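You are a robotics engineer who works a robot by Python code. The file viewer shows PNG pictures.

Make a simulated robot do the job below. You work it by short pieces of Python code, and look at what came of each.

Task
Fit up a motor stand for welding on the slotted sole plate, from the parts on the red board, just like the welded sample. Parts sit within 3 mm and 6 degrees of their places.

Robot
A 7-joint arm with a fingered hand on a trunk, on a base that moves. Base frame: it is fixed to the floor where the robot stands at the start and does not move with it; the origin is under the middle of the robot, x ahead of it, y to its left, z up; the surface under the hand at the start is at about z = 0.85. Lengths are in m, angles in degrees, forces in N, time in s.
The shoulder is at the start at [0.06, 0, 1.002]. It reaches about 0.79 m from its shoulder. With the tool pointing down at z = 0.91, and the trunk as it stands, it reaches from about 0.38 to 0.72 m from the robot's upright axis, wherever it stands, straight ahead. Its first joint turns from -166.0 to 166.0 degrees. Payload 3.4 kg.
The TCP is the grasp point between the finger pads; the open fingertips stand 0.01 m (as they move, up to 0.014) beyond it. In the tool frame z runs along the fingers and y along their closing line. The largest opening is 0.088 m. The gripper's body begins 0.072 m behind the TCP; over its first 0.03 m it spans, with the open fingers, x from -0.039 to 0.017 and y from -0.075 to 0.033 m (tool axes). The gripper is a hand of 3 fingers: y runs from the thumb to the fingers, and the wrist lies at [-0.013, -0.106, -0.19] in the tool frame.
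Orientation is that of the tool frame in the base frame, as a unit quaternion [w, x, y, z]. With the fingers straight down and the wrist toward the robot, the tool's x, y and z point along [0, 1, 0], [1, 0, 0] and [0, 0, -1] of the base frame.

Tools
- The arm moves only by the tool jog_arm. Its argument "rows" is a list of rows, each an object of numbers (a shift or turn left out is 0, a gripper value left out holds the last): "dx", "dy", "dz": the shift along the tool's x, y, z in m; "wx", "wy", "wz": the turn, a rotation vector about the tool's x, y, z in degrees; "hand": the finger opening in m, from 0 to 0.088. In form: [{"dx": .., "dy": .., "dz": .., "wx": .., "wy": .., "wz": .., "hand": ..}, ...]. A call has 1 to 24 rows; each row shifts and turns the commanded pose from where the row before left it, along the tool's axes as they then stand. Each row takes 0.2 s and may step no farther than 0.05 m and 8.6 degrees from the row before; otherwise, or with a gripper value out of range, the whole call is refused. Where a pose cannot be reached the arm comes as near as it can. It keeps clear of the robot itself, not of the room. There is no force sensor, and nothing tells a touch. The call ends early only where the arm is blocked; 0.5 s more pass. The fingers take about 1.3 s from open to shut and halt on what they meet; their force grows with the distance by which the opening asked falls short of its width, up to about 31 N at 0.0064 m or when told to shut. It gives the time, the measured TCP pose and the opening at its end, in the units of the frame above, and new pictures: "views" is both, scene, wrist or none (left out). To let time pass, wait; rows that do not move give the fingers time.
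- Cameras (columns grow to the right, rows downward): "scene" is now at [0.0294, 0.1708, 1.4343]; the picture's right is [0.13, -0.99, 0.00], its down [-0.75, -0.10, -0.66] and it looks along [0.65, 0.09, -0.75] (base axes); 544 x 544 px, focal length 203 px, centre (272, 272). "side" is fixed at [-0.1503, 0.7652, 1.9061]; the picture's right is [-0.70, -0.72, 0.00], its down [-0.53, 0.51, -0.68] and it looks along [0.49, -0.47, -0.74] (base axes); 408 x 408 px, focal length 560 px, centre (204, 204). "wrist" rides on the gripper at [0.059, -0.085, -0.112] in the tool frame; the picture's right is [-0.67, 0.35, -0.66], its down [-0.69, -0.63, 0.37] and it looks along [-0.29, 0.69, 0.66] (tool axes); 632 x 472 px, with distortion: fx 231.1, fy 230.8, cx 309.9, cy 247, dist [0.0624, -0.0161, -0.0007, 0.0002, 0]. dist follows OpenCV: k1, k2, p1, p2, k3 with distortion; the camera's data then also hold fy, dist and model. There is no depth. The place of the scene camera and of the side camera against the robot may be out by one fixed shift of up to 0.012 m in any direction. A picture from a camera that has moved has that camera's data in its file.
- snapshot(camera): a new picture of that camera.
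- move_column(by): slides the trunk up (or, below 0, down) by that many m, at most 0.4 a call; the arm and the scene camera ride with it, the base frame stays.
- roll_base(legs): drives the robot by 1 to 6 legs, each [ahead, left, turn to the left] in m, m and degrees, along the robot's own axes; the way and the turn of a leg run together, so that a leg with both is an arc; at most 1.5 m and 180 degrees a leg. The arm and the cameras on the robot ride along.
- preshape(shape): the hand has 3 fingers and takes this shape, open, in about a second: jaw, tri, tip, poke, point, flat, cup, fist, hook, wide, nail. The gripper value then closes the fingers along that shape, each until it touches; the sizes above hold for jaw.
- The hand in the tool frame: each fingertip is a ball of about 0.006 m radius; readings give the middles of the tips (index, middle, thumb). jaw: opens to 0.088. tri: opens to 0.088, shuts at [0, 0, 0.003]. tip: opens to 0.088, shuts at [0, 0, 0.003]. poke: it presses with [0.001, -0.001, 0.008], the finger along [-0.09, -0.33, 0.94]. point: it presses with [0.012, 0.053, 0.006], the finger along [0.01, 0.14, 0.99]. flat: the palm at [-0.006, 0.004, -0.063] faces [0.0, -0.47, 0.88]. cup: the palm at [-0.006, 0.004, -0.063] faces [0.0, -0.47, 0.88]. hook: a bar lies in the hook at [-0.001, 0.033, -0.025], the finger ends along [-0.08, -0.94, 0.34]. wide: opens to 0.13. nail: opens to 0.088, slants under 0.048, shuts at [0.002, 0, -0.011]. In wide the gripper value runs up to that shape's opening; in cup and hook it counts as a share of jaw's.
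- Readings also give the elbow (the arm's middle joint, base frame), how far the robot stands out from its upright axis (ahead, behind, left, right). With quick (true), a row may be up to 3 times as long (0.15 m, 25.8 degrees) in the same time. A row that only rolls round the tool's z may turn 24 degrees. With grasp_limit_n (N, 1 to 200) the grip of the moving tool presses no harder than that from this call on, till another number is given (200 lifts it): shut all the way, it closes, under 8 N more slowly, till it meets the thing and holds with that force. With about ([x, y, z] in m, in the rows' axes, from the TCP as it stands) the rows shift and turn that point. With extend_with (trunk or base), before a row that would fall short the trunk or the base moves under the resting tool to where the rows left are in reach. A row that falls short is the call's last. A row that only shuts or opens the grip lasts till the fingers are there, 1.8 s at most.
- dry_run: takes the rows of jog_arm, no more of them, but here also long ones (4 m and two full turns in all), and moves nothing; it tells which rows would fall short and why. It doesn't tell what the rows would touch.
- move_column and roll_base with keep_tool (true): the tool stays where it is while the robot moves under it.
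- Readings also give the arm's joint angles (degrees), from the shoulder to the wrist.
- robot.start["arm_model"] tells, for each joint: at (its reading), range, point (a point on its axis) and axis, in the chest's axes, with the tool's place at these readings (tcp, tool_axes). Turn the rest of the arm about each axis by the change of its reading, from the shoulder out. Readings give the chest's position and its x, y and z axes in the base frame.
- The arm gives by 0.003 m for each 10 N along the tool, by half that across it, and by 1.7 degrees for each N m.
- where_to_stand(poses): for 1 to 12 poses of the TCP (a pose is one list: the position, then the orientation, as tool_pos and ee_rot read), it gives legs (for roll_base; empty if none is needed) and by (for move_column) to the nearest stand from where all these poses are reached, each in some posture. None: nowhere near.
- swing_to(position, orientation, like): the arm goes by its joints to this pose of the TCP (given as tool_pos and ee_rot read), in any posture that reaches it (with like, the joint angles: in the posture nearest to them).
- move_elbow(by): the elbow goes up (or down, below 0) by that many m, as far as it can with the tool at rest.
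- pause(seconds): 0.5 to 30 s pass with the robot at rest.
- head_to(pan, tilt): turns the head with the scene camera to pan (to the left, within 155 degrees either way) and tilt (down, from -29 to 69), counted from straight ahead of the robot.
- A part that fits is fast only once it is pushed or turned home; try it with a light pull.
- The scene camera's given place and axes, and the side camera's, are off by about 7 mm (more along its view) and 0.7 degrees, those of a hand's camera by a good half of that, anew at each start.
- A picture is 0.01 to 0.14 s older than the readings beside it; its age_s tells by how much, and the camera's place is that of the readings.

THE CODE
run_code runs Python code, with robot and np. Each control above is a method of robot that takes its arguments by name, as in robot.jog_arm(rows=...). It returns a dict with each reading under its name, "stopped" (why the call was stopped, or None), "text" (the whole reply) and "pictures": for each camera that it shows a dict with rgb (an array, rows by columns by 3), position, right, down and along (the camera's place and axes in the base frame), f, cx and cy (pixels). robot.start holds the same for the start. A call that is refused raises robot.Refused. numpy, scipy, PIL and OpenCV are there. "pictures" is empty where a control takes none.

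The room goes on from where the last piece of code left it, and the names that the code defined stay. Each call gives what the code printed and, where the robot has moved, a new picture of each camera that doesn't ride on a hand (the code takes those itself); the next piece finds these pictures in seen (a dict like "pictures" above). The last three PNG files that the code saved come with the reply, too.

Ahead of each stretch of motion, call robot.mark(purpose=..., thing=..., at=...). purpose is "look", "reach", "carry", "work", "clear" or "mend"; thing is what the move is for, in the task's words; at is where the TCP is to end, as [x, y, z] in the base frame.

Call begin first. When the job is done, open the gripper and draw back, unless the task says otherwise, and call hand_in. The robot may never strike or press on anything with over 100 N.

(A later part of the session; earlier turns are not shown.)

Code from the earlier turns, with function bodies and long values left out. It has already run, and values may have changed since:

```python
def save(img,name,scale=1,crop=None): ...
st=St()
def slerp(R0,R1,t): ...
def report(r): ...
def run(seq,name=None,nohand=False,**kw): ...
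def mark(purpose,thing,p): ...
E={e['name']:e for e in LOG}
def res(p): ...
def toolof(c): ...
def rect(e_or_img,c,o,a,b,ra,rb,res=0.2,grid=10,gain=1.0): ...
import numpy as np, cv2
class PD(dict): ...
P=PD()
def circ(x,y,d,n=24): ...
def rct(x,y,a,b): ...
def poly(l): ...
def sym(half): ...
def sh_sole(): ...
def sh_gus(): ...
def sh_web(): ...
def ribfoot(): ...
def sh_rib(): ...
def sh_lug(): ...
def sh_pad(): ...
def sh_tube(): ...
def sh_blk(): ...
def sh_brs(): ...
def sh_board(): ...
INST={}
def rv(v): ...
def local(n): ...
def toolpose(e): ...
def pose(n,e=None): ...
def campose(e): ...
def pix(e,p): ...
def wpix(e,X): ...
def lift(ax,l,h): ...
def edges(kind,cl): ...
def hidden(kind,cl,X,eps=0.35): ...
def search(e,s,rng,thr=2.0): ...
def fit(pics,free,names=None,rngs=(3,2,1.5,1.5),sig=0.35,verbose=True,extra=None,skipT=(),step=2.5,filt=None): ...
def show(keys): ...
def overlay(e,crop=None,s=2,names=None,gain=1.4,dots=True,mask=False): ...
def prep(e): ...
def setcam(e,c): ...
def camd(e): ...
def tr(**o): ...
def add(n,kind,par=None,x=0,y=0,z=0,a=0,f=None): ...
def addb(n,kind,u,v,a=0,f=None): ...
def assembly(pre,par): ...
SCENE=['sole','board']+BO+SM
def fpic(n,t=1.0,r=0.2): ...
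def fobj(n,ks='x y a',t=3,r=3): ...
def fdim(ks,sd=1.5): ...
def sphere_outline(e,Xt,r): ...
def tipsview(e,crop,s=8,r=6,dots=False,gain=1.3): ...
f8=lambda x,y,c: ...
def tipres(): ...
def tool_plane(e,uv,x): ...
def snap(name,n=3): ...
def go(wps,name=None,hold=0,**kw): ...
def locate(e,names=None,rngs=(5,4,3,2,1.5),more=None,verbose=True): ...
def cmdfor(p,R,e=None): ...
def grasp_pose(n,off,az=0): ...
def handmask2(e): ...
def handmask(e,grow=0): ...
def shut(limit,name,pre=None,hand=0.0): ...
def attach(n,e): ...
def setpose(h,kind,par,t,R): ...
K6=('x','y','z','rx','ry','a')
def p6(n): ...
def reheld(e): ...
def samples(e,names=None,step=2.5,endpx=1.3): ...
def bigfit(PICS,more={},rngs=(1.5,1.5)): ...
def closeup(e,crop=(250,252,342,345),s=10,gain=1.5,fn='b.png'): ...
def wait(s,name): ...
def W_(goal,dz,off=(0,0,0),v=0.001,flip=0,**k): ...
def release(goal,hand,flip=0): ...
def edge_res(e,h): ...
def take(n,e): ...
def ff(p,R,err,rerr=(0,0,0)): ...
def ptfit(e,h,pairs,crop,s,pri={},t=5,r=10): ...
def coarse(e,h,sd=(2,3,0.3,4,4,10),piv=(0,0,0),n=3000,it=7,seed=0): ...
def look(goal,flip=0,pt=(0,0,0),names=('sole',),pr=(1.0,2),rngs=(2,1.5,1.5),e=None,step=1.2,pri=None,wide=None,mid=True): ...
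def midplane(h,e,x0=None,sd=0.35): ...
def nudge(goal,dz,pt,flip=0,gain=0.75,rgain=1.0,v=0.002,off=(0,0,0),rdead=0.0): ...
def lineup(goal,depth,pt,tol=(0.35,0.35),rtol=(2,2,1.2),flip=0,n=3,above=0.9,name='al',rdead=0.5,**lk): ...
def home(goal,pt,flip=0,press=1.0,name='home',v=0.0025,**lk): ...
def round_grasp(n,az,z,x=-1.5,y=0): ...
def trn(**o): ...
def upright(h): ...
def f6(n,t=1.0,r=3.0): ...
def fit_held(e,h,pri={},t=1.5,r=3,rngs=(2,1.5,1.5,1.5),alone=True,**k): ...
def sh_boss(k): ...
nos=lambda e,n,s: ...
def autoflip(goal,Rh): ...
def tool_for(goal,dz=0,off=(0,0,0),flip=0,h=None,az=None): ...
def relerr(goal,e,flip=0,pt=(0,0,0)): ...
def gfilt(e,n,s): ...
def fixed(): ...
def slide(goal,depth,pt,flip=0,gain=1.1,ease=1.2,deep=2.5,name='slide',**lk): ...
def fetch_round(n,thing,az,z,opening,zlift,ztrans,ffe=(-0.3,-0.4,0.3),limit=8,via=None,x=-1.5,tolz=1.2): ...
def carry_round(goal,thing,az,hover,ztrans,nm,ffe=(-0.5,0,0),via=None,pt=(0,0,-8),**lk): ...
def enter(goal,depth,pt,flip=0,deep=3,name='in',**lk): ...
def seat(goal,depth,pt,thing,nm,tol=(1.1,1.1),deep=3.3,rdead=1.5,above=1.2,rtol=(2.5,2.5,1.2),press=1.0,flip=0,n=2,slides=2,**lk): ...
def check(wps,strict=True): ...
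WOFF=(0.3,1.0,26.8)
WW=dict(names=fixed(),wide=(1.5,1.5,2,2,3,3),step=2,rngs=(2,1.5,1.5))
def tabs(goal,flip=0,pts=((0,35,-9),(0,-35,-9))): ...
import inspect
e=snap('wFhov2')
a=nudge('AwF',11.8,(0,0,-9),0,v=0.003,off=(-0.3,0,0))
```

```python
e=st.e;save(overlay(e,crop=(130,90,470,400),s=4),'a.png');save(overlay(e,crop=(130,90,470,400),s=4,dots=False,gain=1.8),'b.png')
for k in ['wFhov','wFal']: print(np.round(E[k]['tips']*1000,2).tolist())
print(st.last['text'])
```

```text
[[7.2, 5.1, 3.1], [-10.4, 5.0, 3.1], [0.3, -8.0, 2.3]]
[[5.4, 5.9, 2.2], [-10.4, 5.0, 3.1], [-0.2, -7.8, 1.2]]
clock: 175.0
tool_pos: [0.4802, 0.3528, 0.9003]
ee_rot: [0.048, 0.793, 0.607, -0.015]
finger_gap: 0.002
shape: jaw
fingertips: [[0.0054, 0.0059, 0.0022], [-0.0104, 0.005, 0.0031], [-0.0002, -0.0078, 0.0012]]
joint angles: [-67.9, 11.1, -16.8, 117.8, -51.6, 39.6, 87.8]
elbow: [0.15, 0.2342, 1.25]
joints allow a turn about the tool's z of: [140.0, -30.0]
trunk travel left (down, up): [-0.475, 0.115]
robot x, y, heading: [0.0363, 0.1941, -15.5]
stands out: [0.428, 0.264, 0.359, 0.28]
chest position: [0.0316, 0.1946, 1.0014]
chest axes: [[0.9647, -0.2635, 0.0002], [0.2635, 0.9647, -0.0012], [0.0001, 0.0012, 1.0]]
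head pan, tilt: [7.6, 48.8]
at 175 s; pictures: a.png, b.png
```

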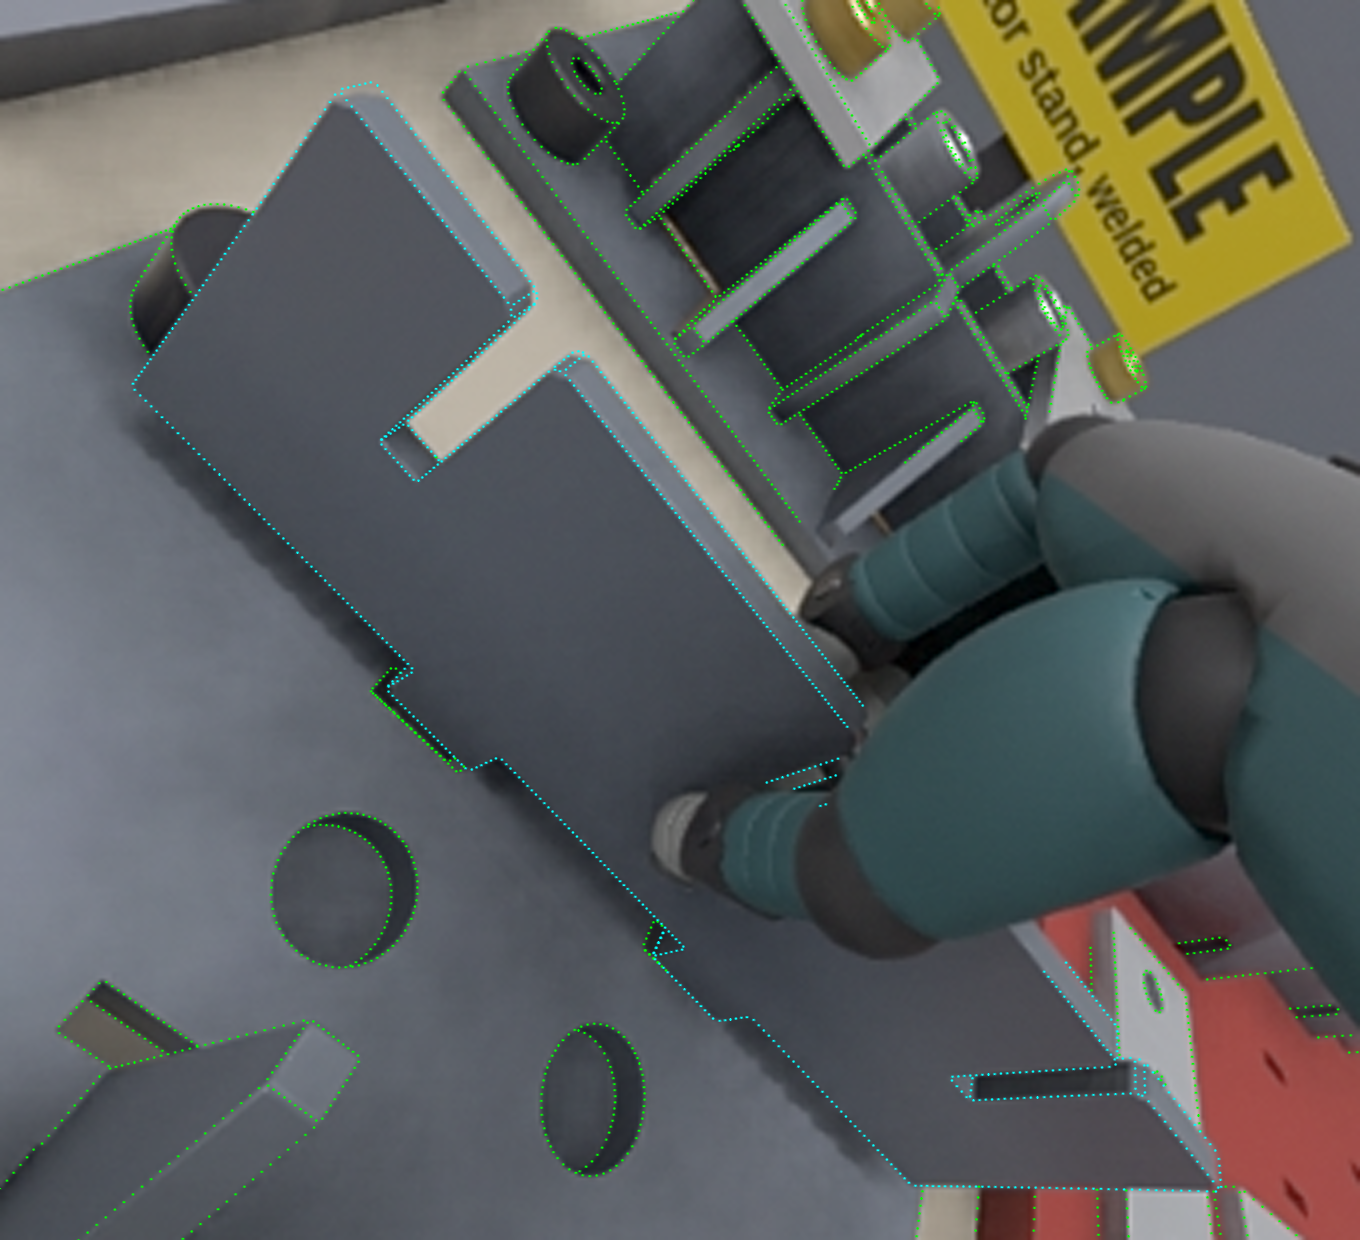

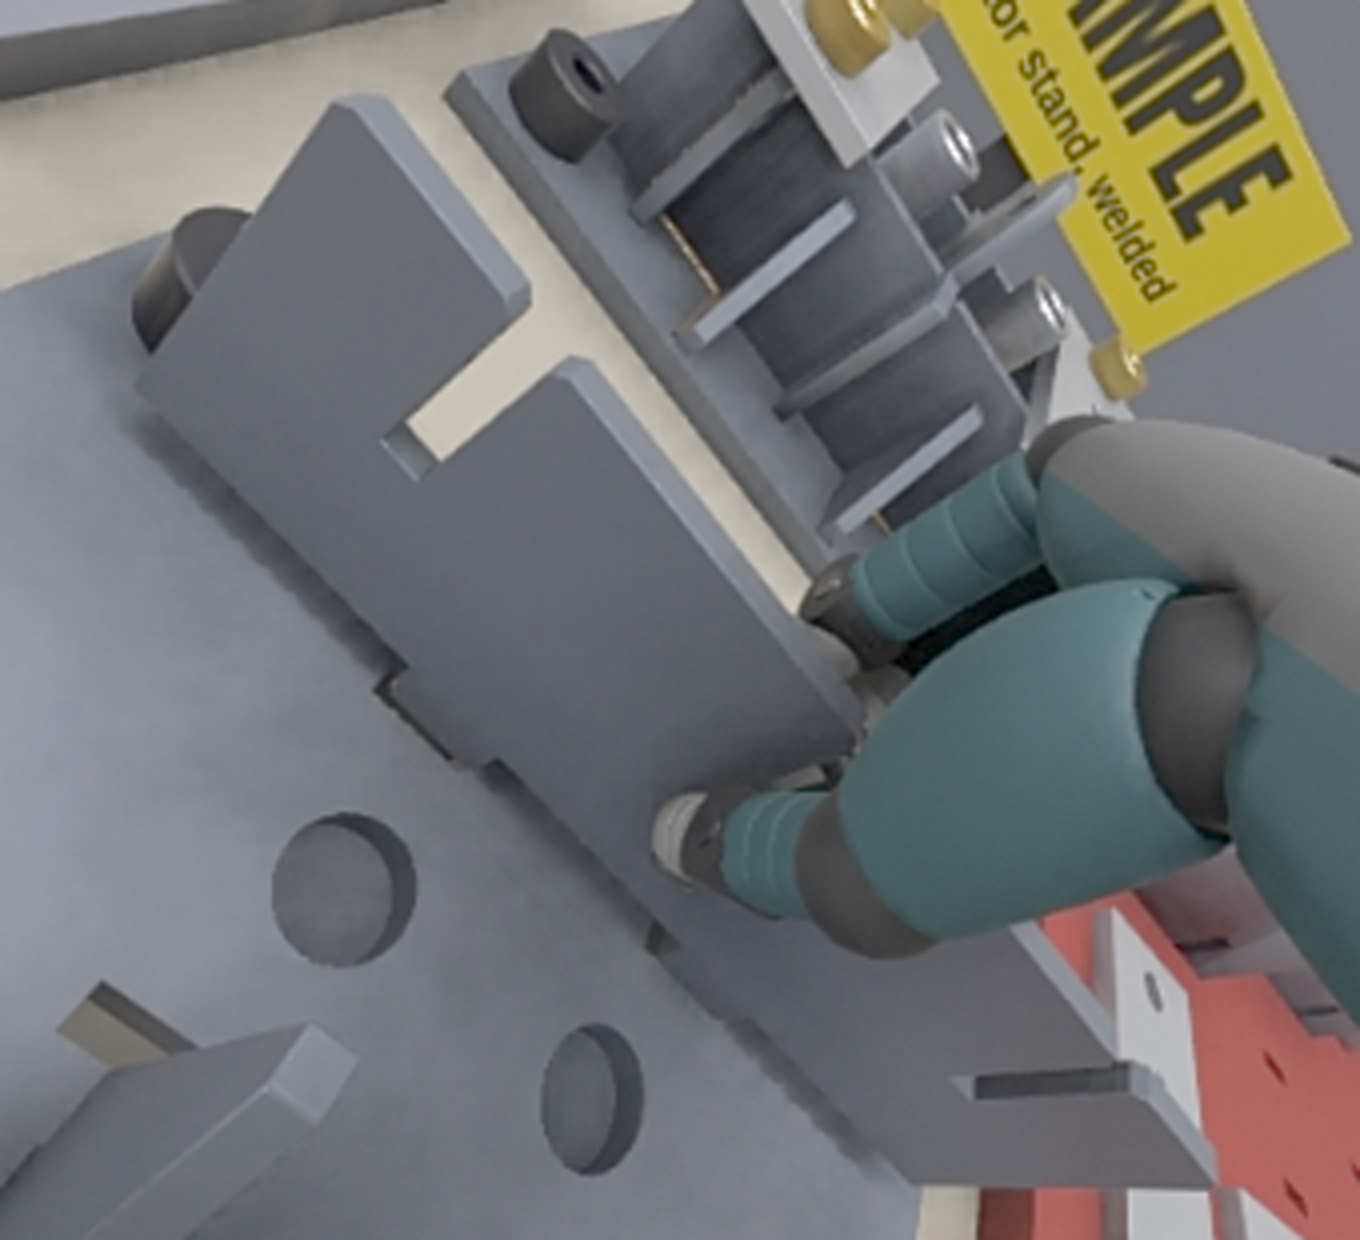

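```python
a=nudge('AwF',10.2,(0,0,-9),0,v=0.002,gain=0.8,rgain=0.9,rdead=0.5)
go([a],'wFal',hold=4)
d,w=look('AwF',0,(0,0,-9),**WW);tabs('AwF');print(np.round(st.e['tips']*1000,2).tolist())
```

```text
t 176.1 meas [0.3721 0.4637 0.8991] meas-cmd mm [-1.7  0.1  1.1] rot [-0.21  0.25 -0.09] gap 0.002 q [-67.6, 10.9, -16.9, 118.3, -52.2, 38.1, 86.8] chest z 1.0014 stopped None
wFal_2 tool [372.54 465.2  899.02] act-cmd [-1.19  1.56  1.  ] [-0.1   0.18 -0.25] med 0.15
coarse [ -2.42   0.82 -29.39   4.58   3.54  -2.76] score 0.67
fit n 578 median |r| 0.115 inl 0.89 last step 0.006
in hand [ -2.52   0.82 -28.74   4.76   3.01  -2.64] sd [0.03 0.02 0.04 0.02 0.04 0.02] pinch plane -1.08 | off [ 0.22 -0.49  9.99] rot [-0.04 -0.33 -0.12]
   tabs [array([ 0.29, -0.49,  9.96]), array([ 0.15, -0.49, 10.01])]
[[5.4, 5.9, 2.2], [-10.4, 5.0, 3.1], [-0.2, -7.8, 1.2]]
at 176 s; pictures: scene, side
```

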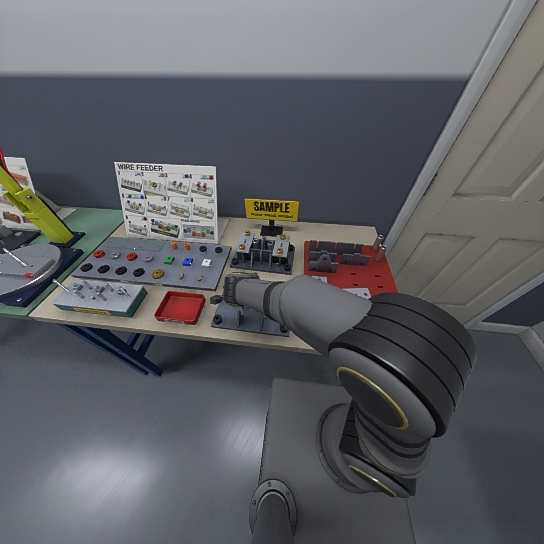

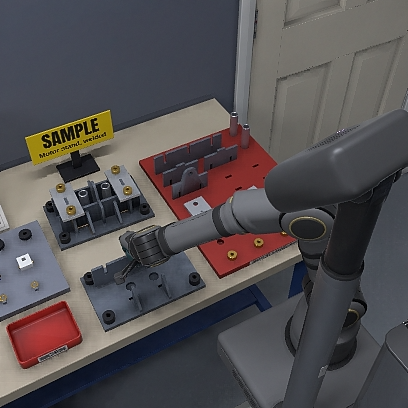

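```python
mark('work','web',tool_for('AwF')[0]/1000)
d,w=enter('AwF',9,(0,0,-9),0,deep=3.0,name='wFin',**WW);tabs('AwF');print(np.round(st.e['tips']*1000,2).tolist())
```

```text
t 177.4 meas [0.3729 0.4663 0.8954] meas-cmd mm [-0.7  2.3  1.1] rot [-0.05  0.27 -0.08] gap 0.0016 q [-67.6, 11.5, -17.0, 118.4, -52.6, 37.6, 87.5] chest z 1.0014 stopped None
wFin tool [373.09 465.58 895.43] act-cmd [-0.49  1.59  1.09] [-0.08  0.17 -0.25] med 0.15
coarse [ -2.32   0.93 -29.15   6.55   3.38  -2.81] score 0.59
fit n 560 median |r| 0.118 inl 0.88 last step 0.002
in hand [ -2.86   0.99 -28.99   6.78   3.73  -2.78] sd [0.03 0.02 0.04 0.02 0.05 0.02] pinch plane -1.06 | off [0.31 0.35 6.12] rot [ 1.97  0.47 -0.23]
   tabs [array([0.46, 0.33, 7.32]), array([0.17, 0.37, 4.92])]
[[1.4, 5.7, 2.9], [-7.8, 5.1, 3.3], [-0.7, -8.2, 2.4]]
at 177 s; pictures: scene, side
```

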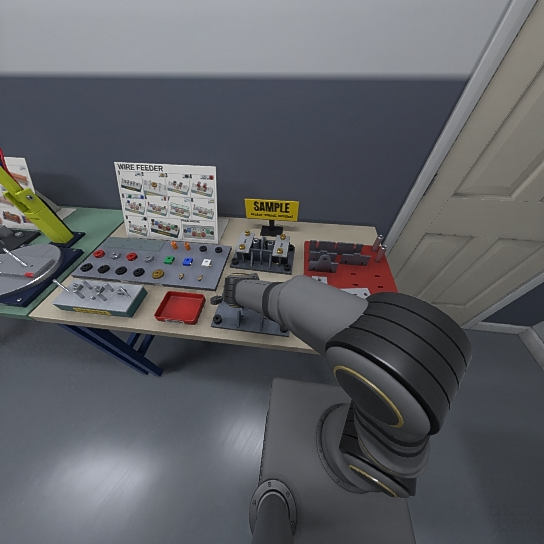

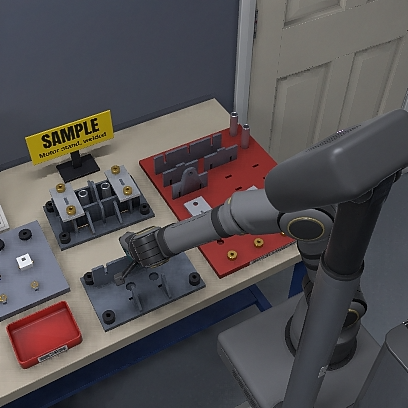

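```python
d,w=home('AwF',(0,0,-9),0,press=1.2,name='wFhome',**WW);tabs('AwF');print(np.round(st.e['tips']*1000,2).tolist())
save(overlay(st.e,crop=(130,90,470,400),s=4),'a.png')
```

```text
t 178.4 meas [0.3723 0.4656 0.8884] meas-cmd mm [-1.1  1.8  1.4] rot [ 0.04  0.2  -0.08] gap 0.0016 q [-72.1, 12.5, -21.7, 119.0, -52.4, 36.0, 88.2] chest z 1.0022 stopped None
wFhome tool [372.17 465.86 889.22] act-cmd [-1.25  2.04  2.2 ] [-0.09  0.1  -0.17] med 0.17
coarse [ -2.41   0.37 -29.03   4.64   3.4   -2.7 ] score 0.69
fit n 546 median |r| 0.101 inl 0.90 last step 0.005
in hand [ -2.5    0.43 -28.8    4.75   3.15  -2.58] sd [0.03 0.02 0.03 0.02 0.04 0.02] pinch plane -1.00 | off [-0.09 -0.23  0.15] rot [-0.04 -0.27  0.01]
   tabs [array([-0.1 , -0.23,  0.13]), array([-0.09, -0.23,  0.18])]
[[1.4, 5.7, 2.9], [-7.8, 5.1, 3.3], [-0.7, -8.2, 2.4]]
at 178 s; pictures: scene, side, a.png
```

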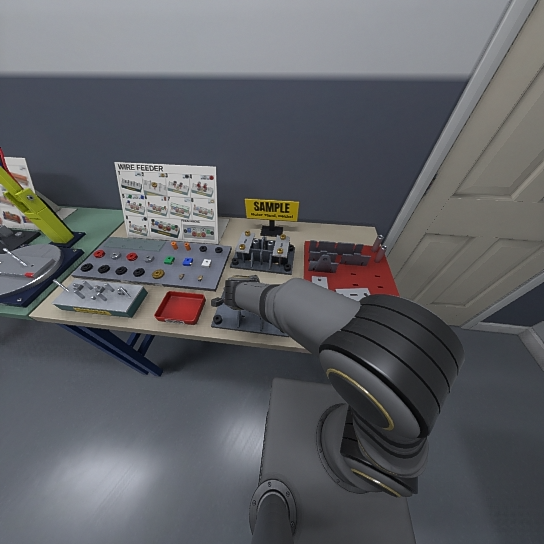

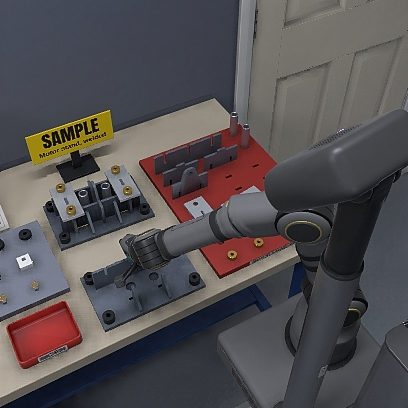

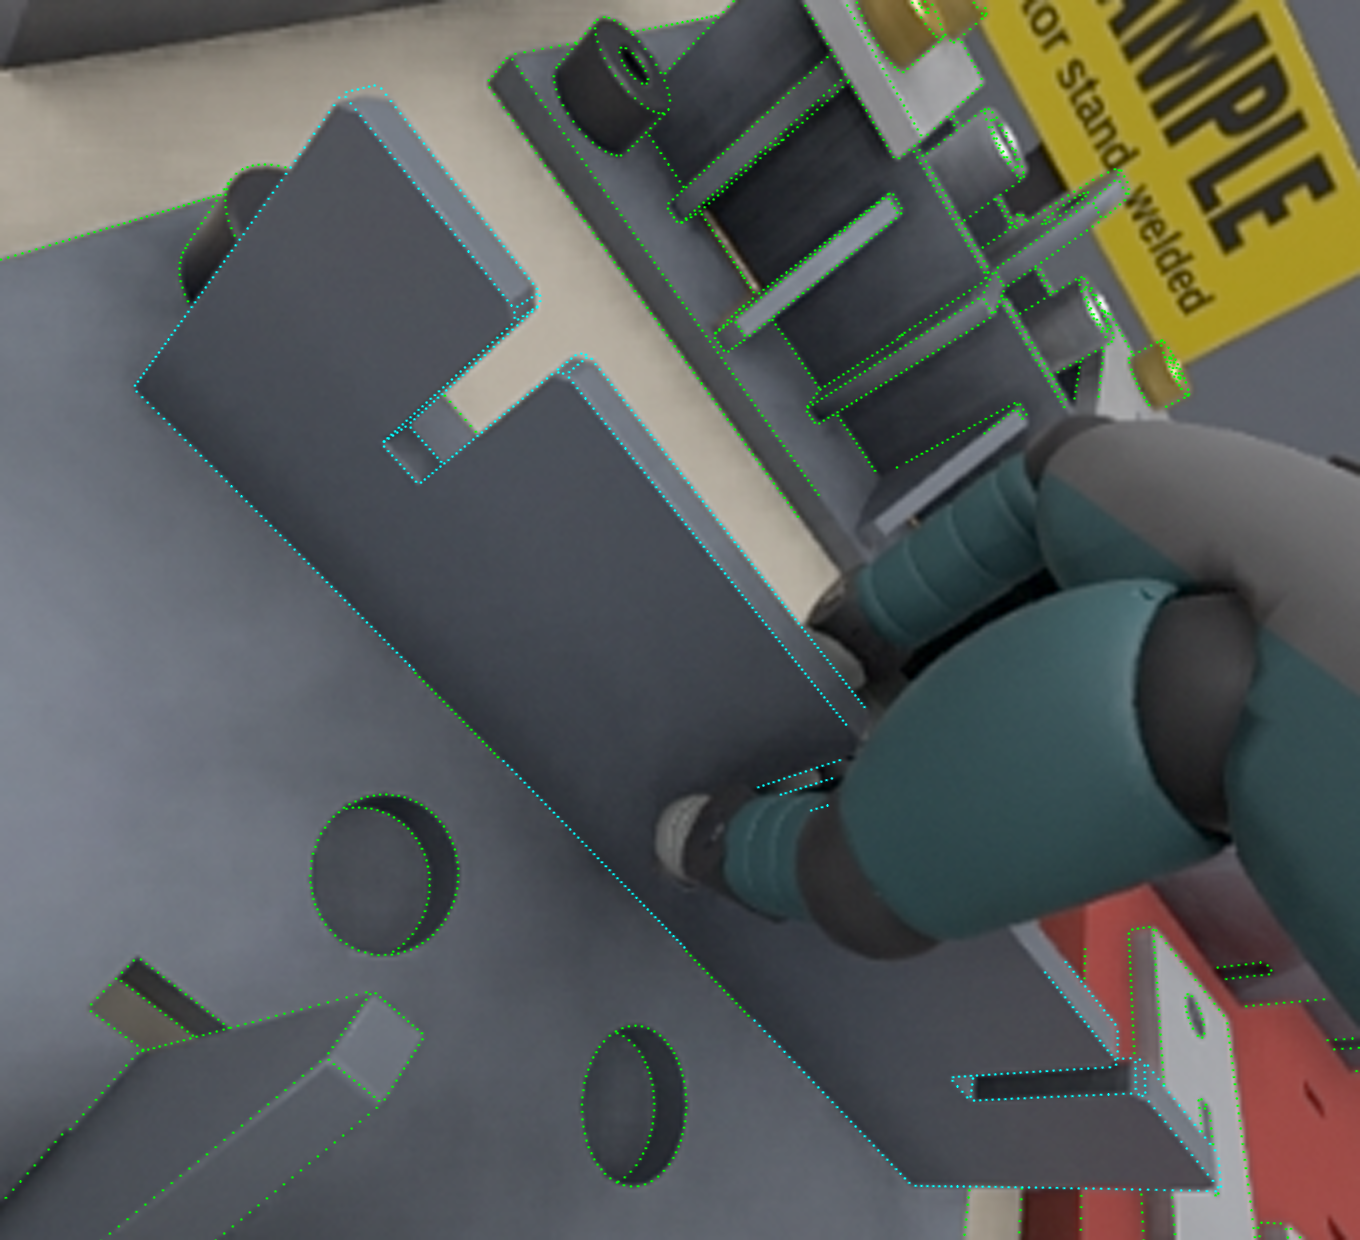

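```python
for k,e in E.items():
    if k.startswith('wF'): print(k,np.round(e['cmd'][0]*1000,1),np.round(toolpose(e)[0],1),np.round(e['err'][0],2) if 'err' in e else None,np.round(e['err'][1],2) if 'err' in e else None,[ (n,p6(n)) for n in e['scene'] if '@' in n], np.round(e['tips']*1000,1).tolist())
print(p6('wF'),p6('wN'),p6('lug'),p6('r1'),p6('r2'),p6('t1'),p6('t2'),WOFF)
print(SCENE)
```

```text
wFabove [673.8 193.3 941. ] [672.  193.1 940.6] [-1.81 -0.28 -0.38] [-0.14  0.28 -0.12] [] [[4.4, 14.5, 3.4], [-9.1, 13.5, 3.4], [-0.5, -15.2, 1.8]]
wFpre [675.  193.7 893.3] [673.9 194.  894.1] [-1.1   0.27  0.79] [-0.2   0.09 -0.22] [] [[4.4, 14.5, 3.4], [-9.1, 13.5, 3.4], [-0.5, -15.2, 1.8]]
wFgrip [674.  193.3 891.8] [673.2 193.7 892.4] [-0.82  0.37  0.6 ] [-0.22  0.11 -0.16] [('wF@wFgrip', array([ -0.91,  -1.16, -26.38,   0.09,   0.06,   0.04]))] [[5.2, 5.2, 2.8], [-9.1, 6.5, 3.1], [-0.2, -8.0, 2.6]]
wFup [674.  193.3 921.8] [674.3 193.9 920.2] [ 0.34  0.6  -1.53] [-0.24  0.16 -0.2 ] [('wF@wFup', array([ -1.63,  -0.22, -27.22,   1.5 ,   2.25,  -0.18]))] [[5.2, 5.2, 2.8], [-9.5, 6.6, 4.2], [-0.2, -8.0, 2.6]]
wFhov [367.7 464.6 904.7] [366.2 466.9 906.5] [-1.5   2.28  1.78] [-0.09  0.26  0.12] [('wF@wFhov', array([ -2.65,   1.76, -28.75,   4.81,   3.25,  -1.25]))] [[7.2, 5.1, 3.1], [-10.4, 5.0, 3.1], [0.3, -8.0, 2.3]]
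wFhov2 [367.7 464.6 904.7] [366.2 466.9 906.5] [-1.5   2.29  1.78] [-0.09  0.26  0.12] [('wF@wFhov2', array([ -2.65,   1.76, -28.76,   4.82,   3.25,  -1.24]))] [[7.2, 5.1, 3.1], [-10.4, 5.0, 3.1], [0.3, -8.0, 2.3]]
wFal [373.  462.9 899.2] [371.5 464.8 900.4] [-1.56  1.92  1.2 ] [-0.05  0.19 -0.29] [('wF@wFal', array([ -2.54,   0.76, -28.73,   4.66,   3.04,  -2.65]))] [[5.4, 5.9, 2.2], [-10.4, 5.0, 3.1], [-0.2, -7.8, 1.2]]
wFal_2 [373.7 463.6 898. ] [372.5 465.2 899. ] [-1.19  1.56  1.  ] [-0.1   0.18 -0.25] [('wF@wFal_2', array([ -2.52,   0.82, -28.74,   4.76,   3.01,  -2.64]))] [[5.4, 5.9, 2.2], [-10.4, 5.0, 3.1], [-0.2, -7.8, 1.2]]
wFin [373.6 464.  894.3] [373.1 465.6 895.4] [-0.49  1.59  1.09] [-0.08  0.17 -0.25] [('wF@wFin', array([ -2.86,   0.99, -28.99,   6.78,   3.73,  -2.78]))] [[1.4, 5.7, 2.9], [-7.8, 5.1, 3.3], [-0.7, -8.2, 2.4]]
wFhome [373.4 463.8 887. ] [372.2 465.9 889.2] [-1.25  2.04  2.2 ] [-0.09  0.1  -0.17] [('wF@wFhome', array([ -2.5 ,   0.43, -28.8 ,   4.75,   3.15,  -2.58]))] [[1.4, 5.7, 2.9], [-7.8, 5.1, 3.3], [-0.7, -8.2, 2.4]]
[190.49  44.97   0.     0.     0.     0.03] [145.49  45.06   0.     0.     0.     0.02] [45.37 94.95  0.    0.    0.    0.04] [95.34 94.96  0.    0.    0.   -0.06] [ 95.34 -25.04   0.     0.     0.    -0.02] [ 185.47 -120.13    0.      0.      0.      0.  ] [ 125.34 -120.18    0.      0.      0.      0.  ] (0.3, 1.0, 26.8)
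['sole', 'board', 'lug', 'r1', 'r2', 'wN', 't1', 't2', 'p1', 'p2', 'br1', 'br2', 'br3', 'br4', 'smp', 'SwF', 'SgFL', 'SbkFL', 'SbrFL', 'SgFR', 'SbkFR', 'SbrFR', 'SwN', 'SgNL', 'SbkNL', 'SbrNL', 'SgNR', 'SbkNR', 'SbrNR', 'SrL', 'SpL', 'StL', 'SrR', 'SpR', 'StR', 'Slug', 'AgFL', 'AgFR', 'AgNL', 'AgNR', 'AbkFL', 'AbkNL', 'AbkFR', 'AbkNR']
at 178 s; pictures: none, as the robot has not moved
```

```python
WOFF=(0.3,0.1,26.8)
gp,gR=grasp_pose('wN',WOFF);c=ff(gp,gR,(-1.1,0.3,0.7))
mark('clear','web',[st.p[0],st.p[1],0.95])
release('AwF',0.016)
wp=[dict(p=[st.p[0]-0.001,st.p[1],0.975],v=0.025,r=0.03),dict(p=[c['p'][0],c['p'][1],0.975],R=gR,r=0.03),dict(**c,v=0.018)]
check(wp);mark('reach','web',gp/1000)
e=go(wp,'wNpre',hold=3);p,R=locate(e,more=fobj('wN','x y a',0.3,0.3));gp,gR=grasp_pose('wN',WOFF);d=gp-p;print('to go',np.round(d,2),p6('wN'))
save(overlay(e,s=2),'a.png')
```

```text
t 179.8 meas [0.3716 0.4645 0.888 ] meas-cmd mm [-1.8  0.7  1. ] rot [ 0.04  0.2  -0.17] gap 0.0164 q [-71.9, 12.7, -21.6, 119.1, -52.6, 35.9, 88.5] chest z 1.0022 stopped None
16 rows: every row is in reach
t 183.7 meas [0.6272 0.1926 0.8946] meas-cmd mm [-1.4  0.3  2.4] rot [-0.14 -0.18 -0.1 ] gap 0.0168 q [-8.6, 38.2, -14.5, 78.2, 18.9, 28.2, -14.0] chest z 1.0026 stopped None
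fit n 1167 median |r| 0.147 inl 0.87 last step 0.013
wNpre tool [627.64 192.15 894.39] act-cmd [-0.95 -0.2   2.2 ] [-0.22 -0.05 -0.14] act-read [-0.13 -0.18 -0.37  0.04  0.09 -0.01]
to go [-0.15  0.38 -1.5 ] [145.49  44.94   0.     0.     0.     0.01]
at 184 s; pictures: scene, side, a.png
```

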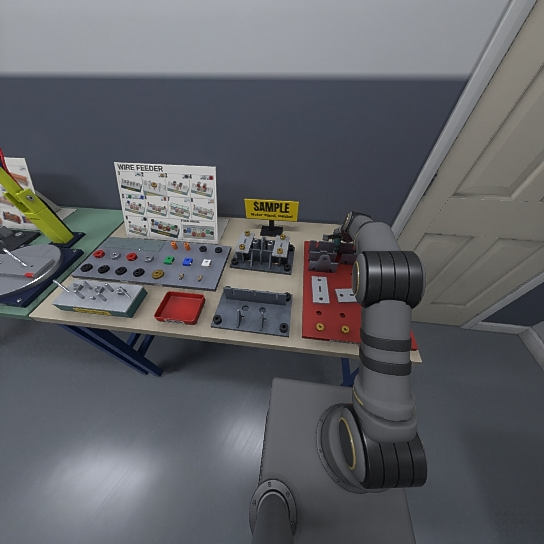

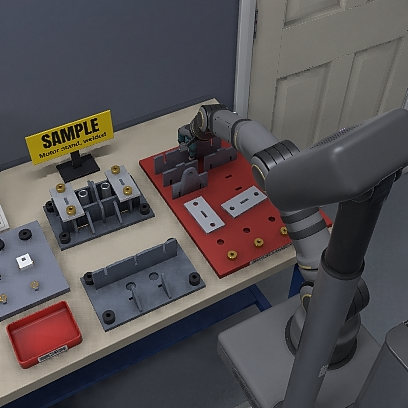

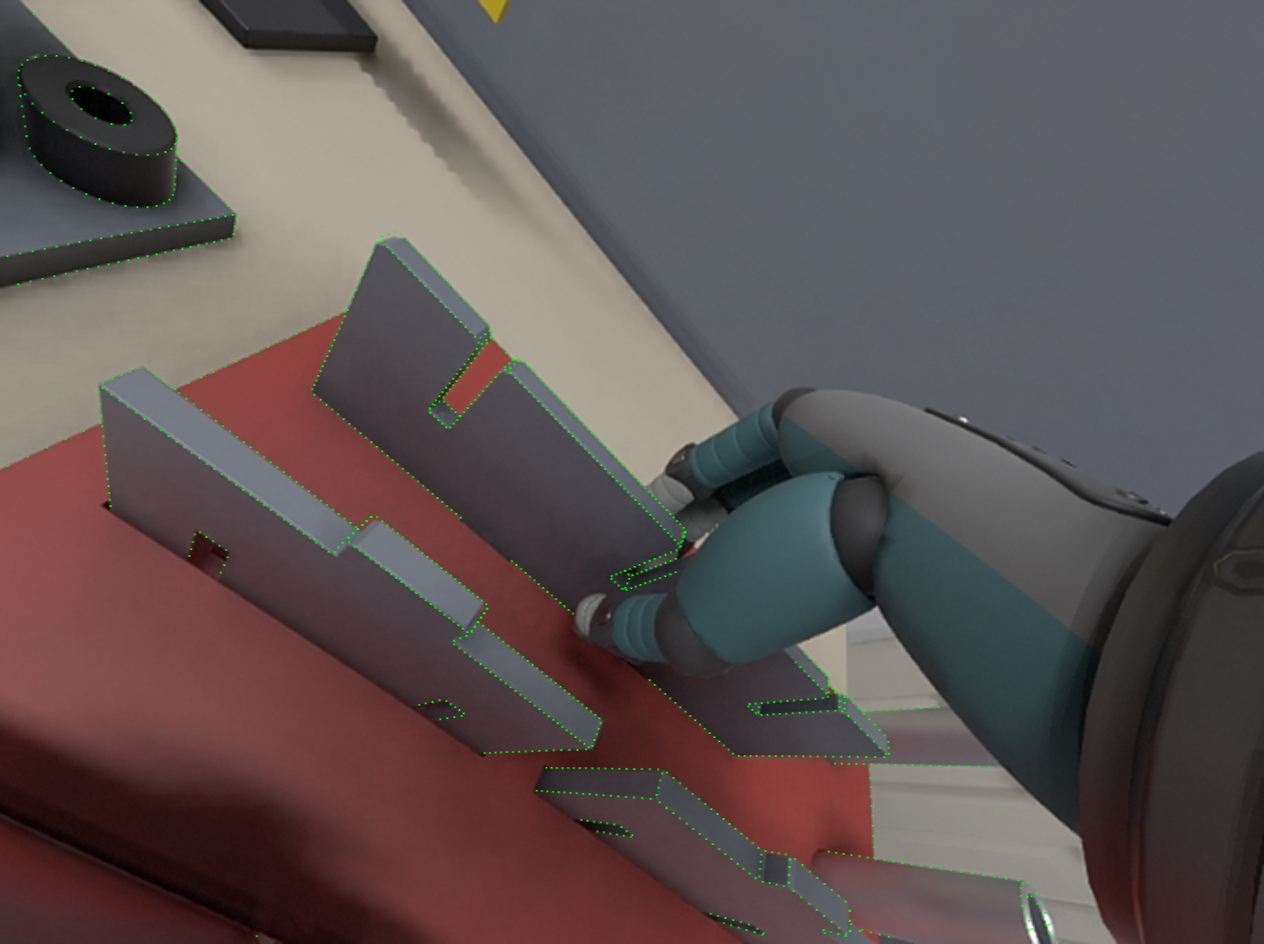

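```python
e=shut(15,'wNgrip',dict(p=st.p+d*0.9/1000));locate(e,[k for k in SCENE if k!='wN']);h=take('wN',e)
fit_held(e,h,filt=gfilt);print(np.round(e['tips']*1000,1).tolist())
# refine the rib's tab from the close view
e0=E['wNpre'];print({k:P[k] for k in P if k.startswith('r.')})
save(overlay(e0,crop=(150,240,270,340),s=10),'a.png');save(overlay(e0,crop=(150,240,270,340),s=10,dots=False),'b.png')
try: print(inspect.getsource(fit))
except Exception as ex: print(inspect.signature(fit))
```

```text
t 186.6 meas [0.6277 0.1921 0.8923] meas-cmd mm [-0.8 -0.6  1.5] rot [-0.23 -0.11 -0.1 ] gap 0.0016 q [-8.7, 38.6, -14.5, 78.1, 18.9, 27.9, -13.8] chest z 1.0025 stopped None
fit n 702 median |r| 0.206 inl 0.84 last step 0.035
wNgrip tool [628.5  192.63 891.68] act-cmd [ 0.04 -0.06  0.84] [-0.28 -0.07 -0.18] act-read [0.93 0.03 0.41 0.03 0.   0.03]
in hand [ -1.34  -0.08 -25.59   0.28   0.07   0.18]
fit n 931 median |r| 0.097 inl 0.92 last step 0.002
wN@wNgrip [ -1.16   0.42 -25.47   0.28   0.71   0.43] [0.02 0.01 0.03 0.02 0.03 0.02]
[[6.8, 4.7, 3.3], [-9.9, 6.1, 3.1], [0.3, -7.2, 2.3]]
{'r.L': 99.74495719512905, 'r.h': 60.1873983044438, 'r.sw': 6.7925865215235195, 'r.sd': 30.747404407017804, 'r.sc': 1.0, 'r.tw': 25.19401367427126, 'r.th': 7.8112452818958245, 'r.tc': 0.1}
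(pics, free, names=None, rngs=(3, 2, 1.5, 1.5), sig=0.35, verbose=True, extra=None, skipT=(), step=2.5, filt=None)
at 187 s; pictures: scene, side, a.png, b.png
```

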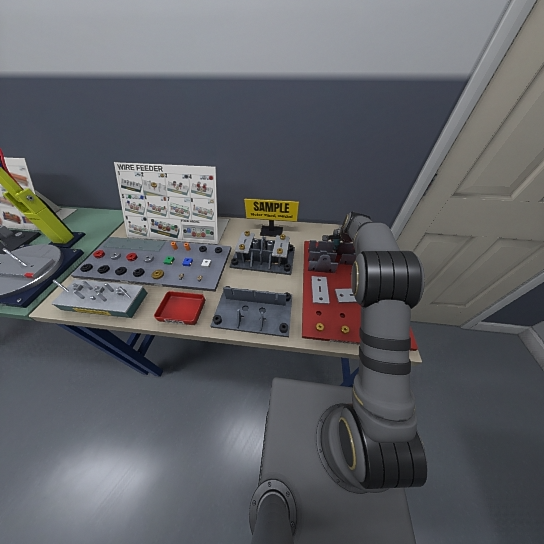

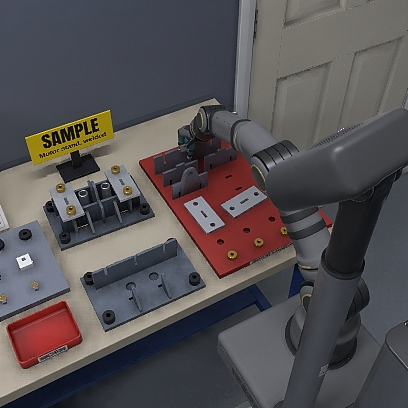

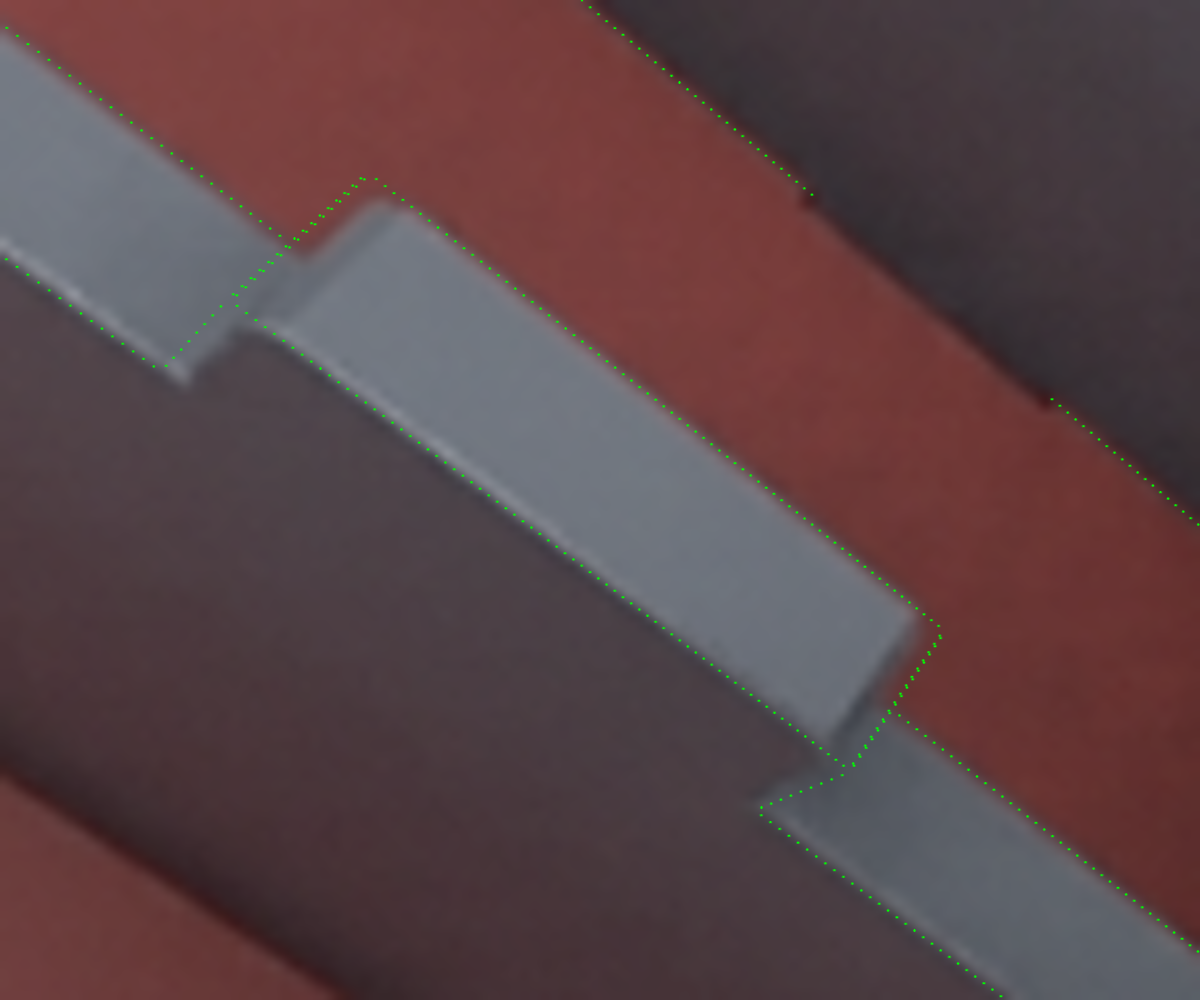

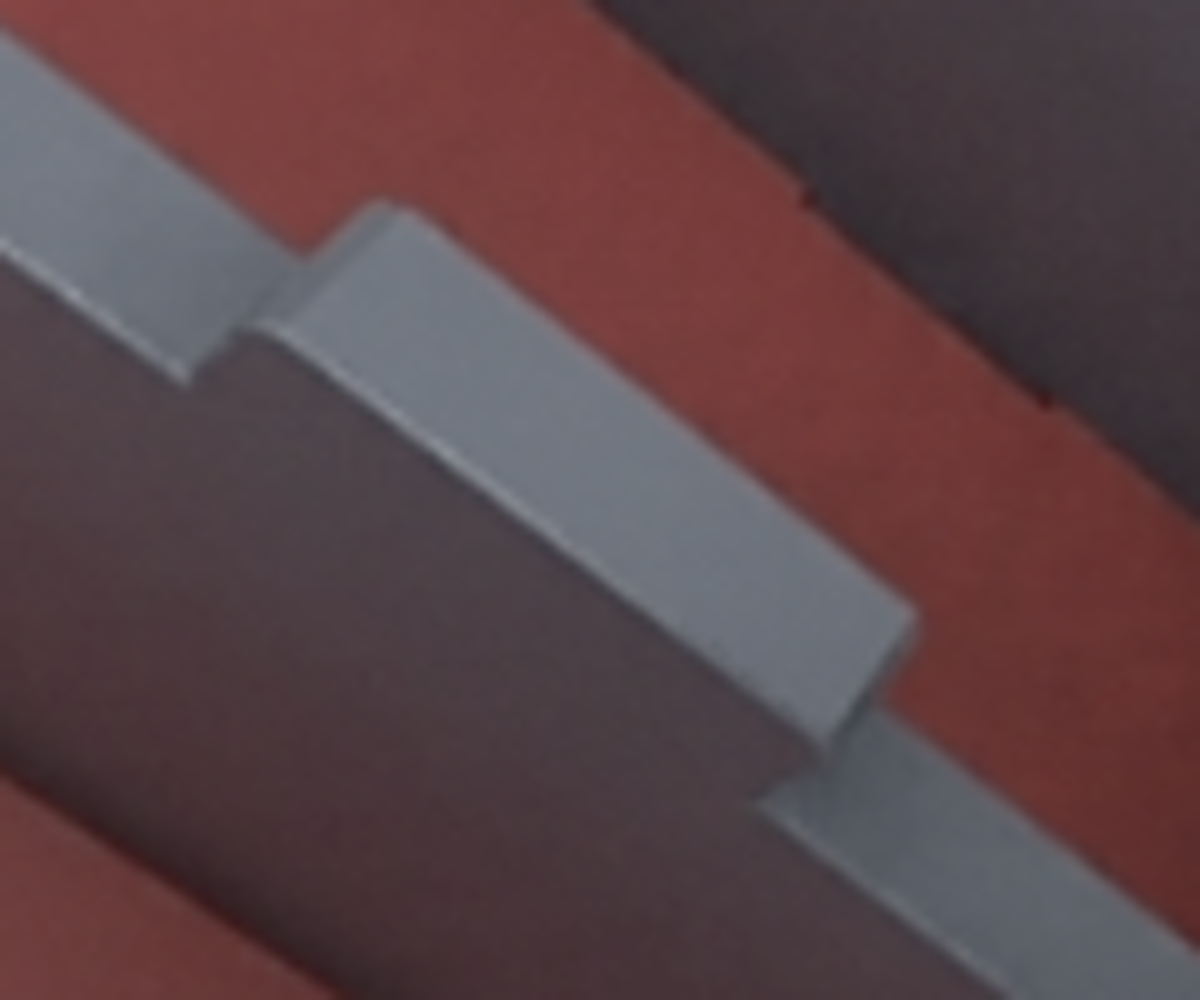

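```python
h=st.held
for k,v in zip(K6,(-2.3,0.6,-27.0,0.5,2.5,-0.3)): P[h+'.'+k]=v
c=ff(*tool_for('AwN',18,off=(4.5,0,0)),(-1.5,2.0,1.5))
wp=[dict(p=st.p+[0,0,0.014],v=0.006),dict(p=[st.p[0],st.p[1],1.0],v=0.025,r=0.025),dict(p=[c['p'][0],c['p'][1],1.0],R=c['R'],v=0.04,r=0.03),dict(**c,v=0.016)]
check(wp);mark('carry','web',tool_for('AwN')[0]/1000)
e=go(wp,'wNhov',hold=4)
WW=dict(names=fixed(),wide=(1.5,1.5,2,3,3,3),step=2,rngs=(2,1.5,1.5))
d,w=look('AwN',0,(0,0,-9),**WW);tabs('AwN');print(np.round(st.e['tips']*1000,2).tolist())
save(overlay(e,s=2),'a.png')
```

```text
22 rows: every row is in reach
t 193.2 meas [0.3194 0.4628 0.9039] meas-cmd mm [0.7 0.3 0.1] rot [-0.22  0.03 -0.16] gap 0.0003 q [-54.9, 2.4, 3.1, 127.0, -54.4, 42.2, 97.4] chest z 1.0011 stopped None
wNhov tool [318.8  463.67 904.32] act-cmd [0.09 1.08 0.51] [-0.15  0.17 -0.24] med 0.15
coarse [ -4.58   5.4  -29.21   7.5    4.47   6.98] score 0.55
fit n 550 median |r| 0.139 inl 0.87 last step 0.009
in hand [ -4.86   5.69 -29.16   7.47   4.76   6.78] sd [0.03 0.02 0.04 0.02 0.04 0.02] pinch plane -2.50 | off [ 3.17  5.17 14.77] rot [6.95 2.03 6.96]
   tabs [array([-0.98,  4.66, 19.07]), array([ 7.33,  5.68, 10.47])]
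[[9.8, 2.2, 2.5], [-8.9, 6.5, 3.1], [1.4, -8.8, 3.4]]
at 193 s; pictures: scene, side, a.png
```

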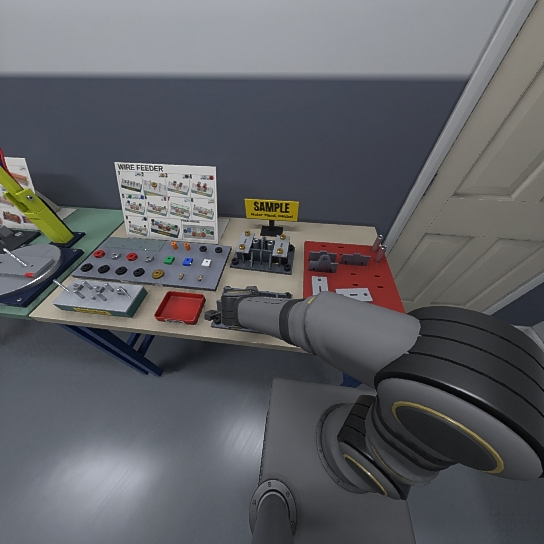

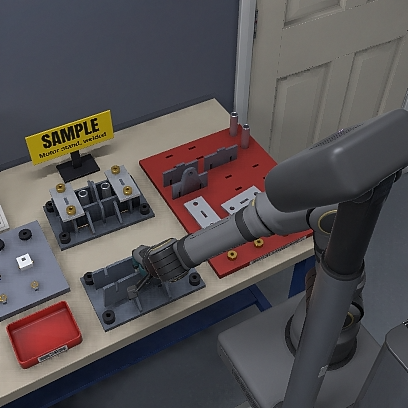

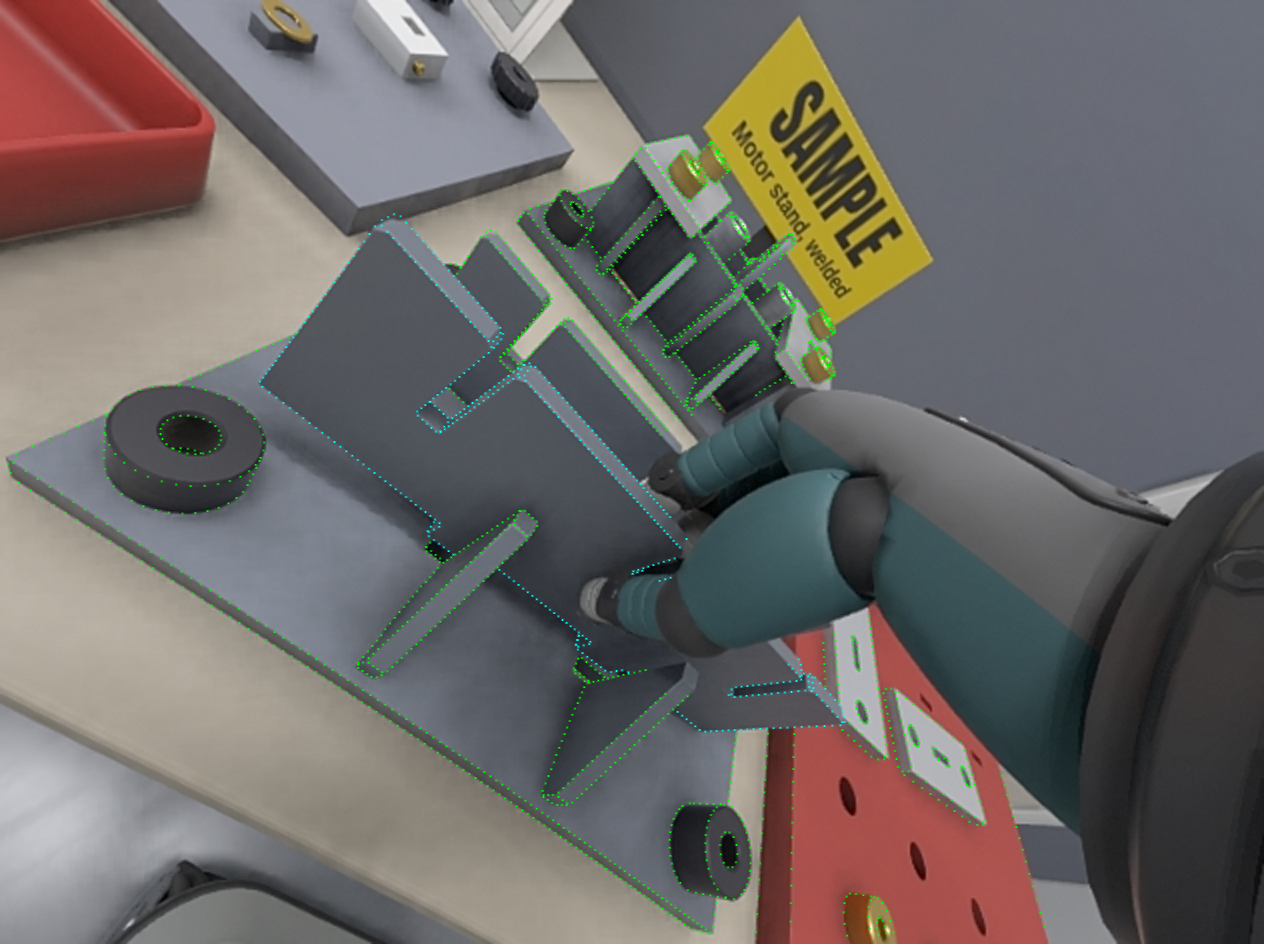

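```python
a=nudge('AwN',12.0,(0,0,-9),0,v=0.003,off=(0.8,0,0))
p0,R0=st.p.copy(),st.R.copy()
seq=[(p0+(a['p']-p0)*t,slerp(R0,a['R'],t),st.hand) for t in (0.25,0.5,0.75,1,1,1,1,1)]
e=run(seq,'wNal')
d,w=look('AwN',0,(0,0,-9),**WW);tabs('AwN');print(np.round(st.e['tips']*1000,2).tolist())
save(overlay(e,s=2),'a.png')
```

```text
t 194.9 meas [0.315  0.4639 0.9017] meas-cmd mm [0.1 1.3 0. ] rot [-0.38  0.04  0.11] gap 0.0011 q [-57.7, 8.8, 5.1, 120.7, -54.5, 55.5, 101.7] chest z 1.0011 stopped None
wNal tool [315.94 464.45 902.37] act-cmd [1.13 1.83 0.7 ] [-0.35  0.1  -0.07] med 0.19
coarse [ -5.38   3.57 -28.87   4.8    3.52  -3.51] score 0.46
fit n 475 median |r| 0.304 inl 0.65 last step 0.210
in hand [ -4.74   3.53 -28.59   4.94   2.59  -3.34] sd [0.06 0.03 0.05 0.03 0.07 0.04] pinch plane -3.48 | off [ 2.34 -1.07 13.05] rot [-2.82 -2.17 -9.89]
   tabs [array([ 8.38, -1.63, 11.45]), array([-3.7 , -0.51, 14.65])]
[[4.2, 6.4, 3.5], [-9.0, 5.1, 3.2], [2.5, -7.9, 2.3]]
at 195 s; pictures: scene, side, a.png
```

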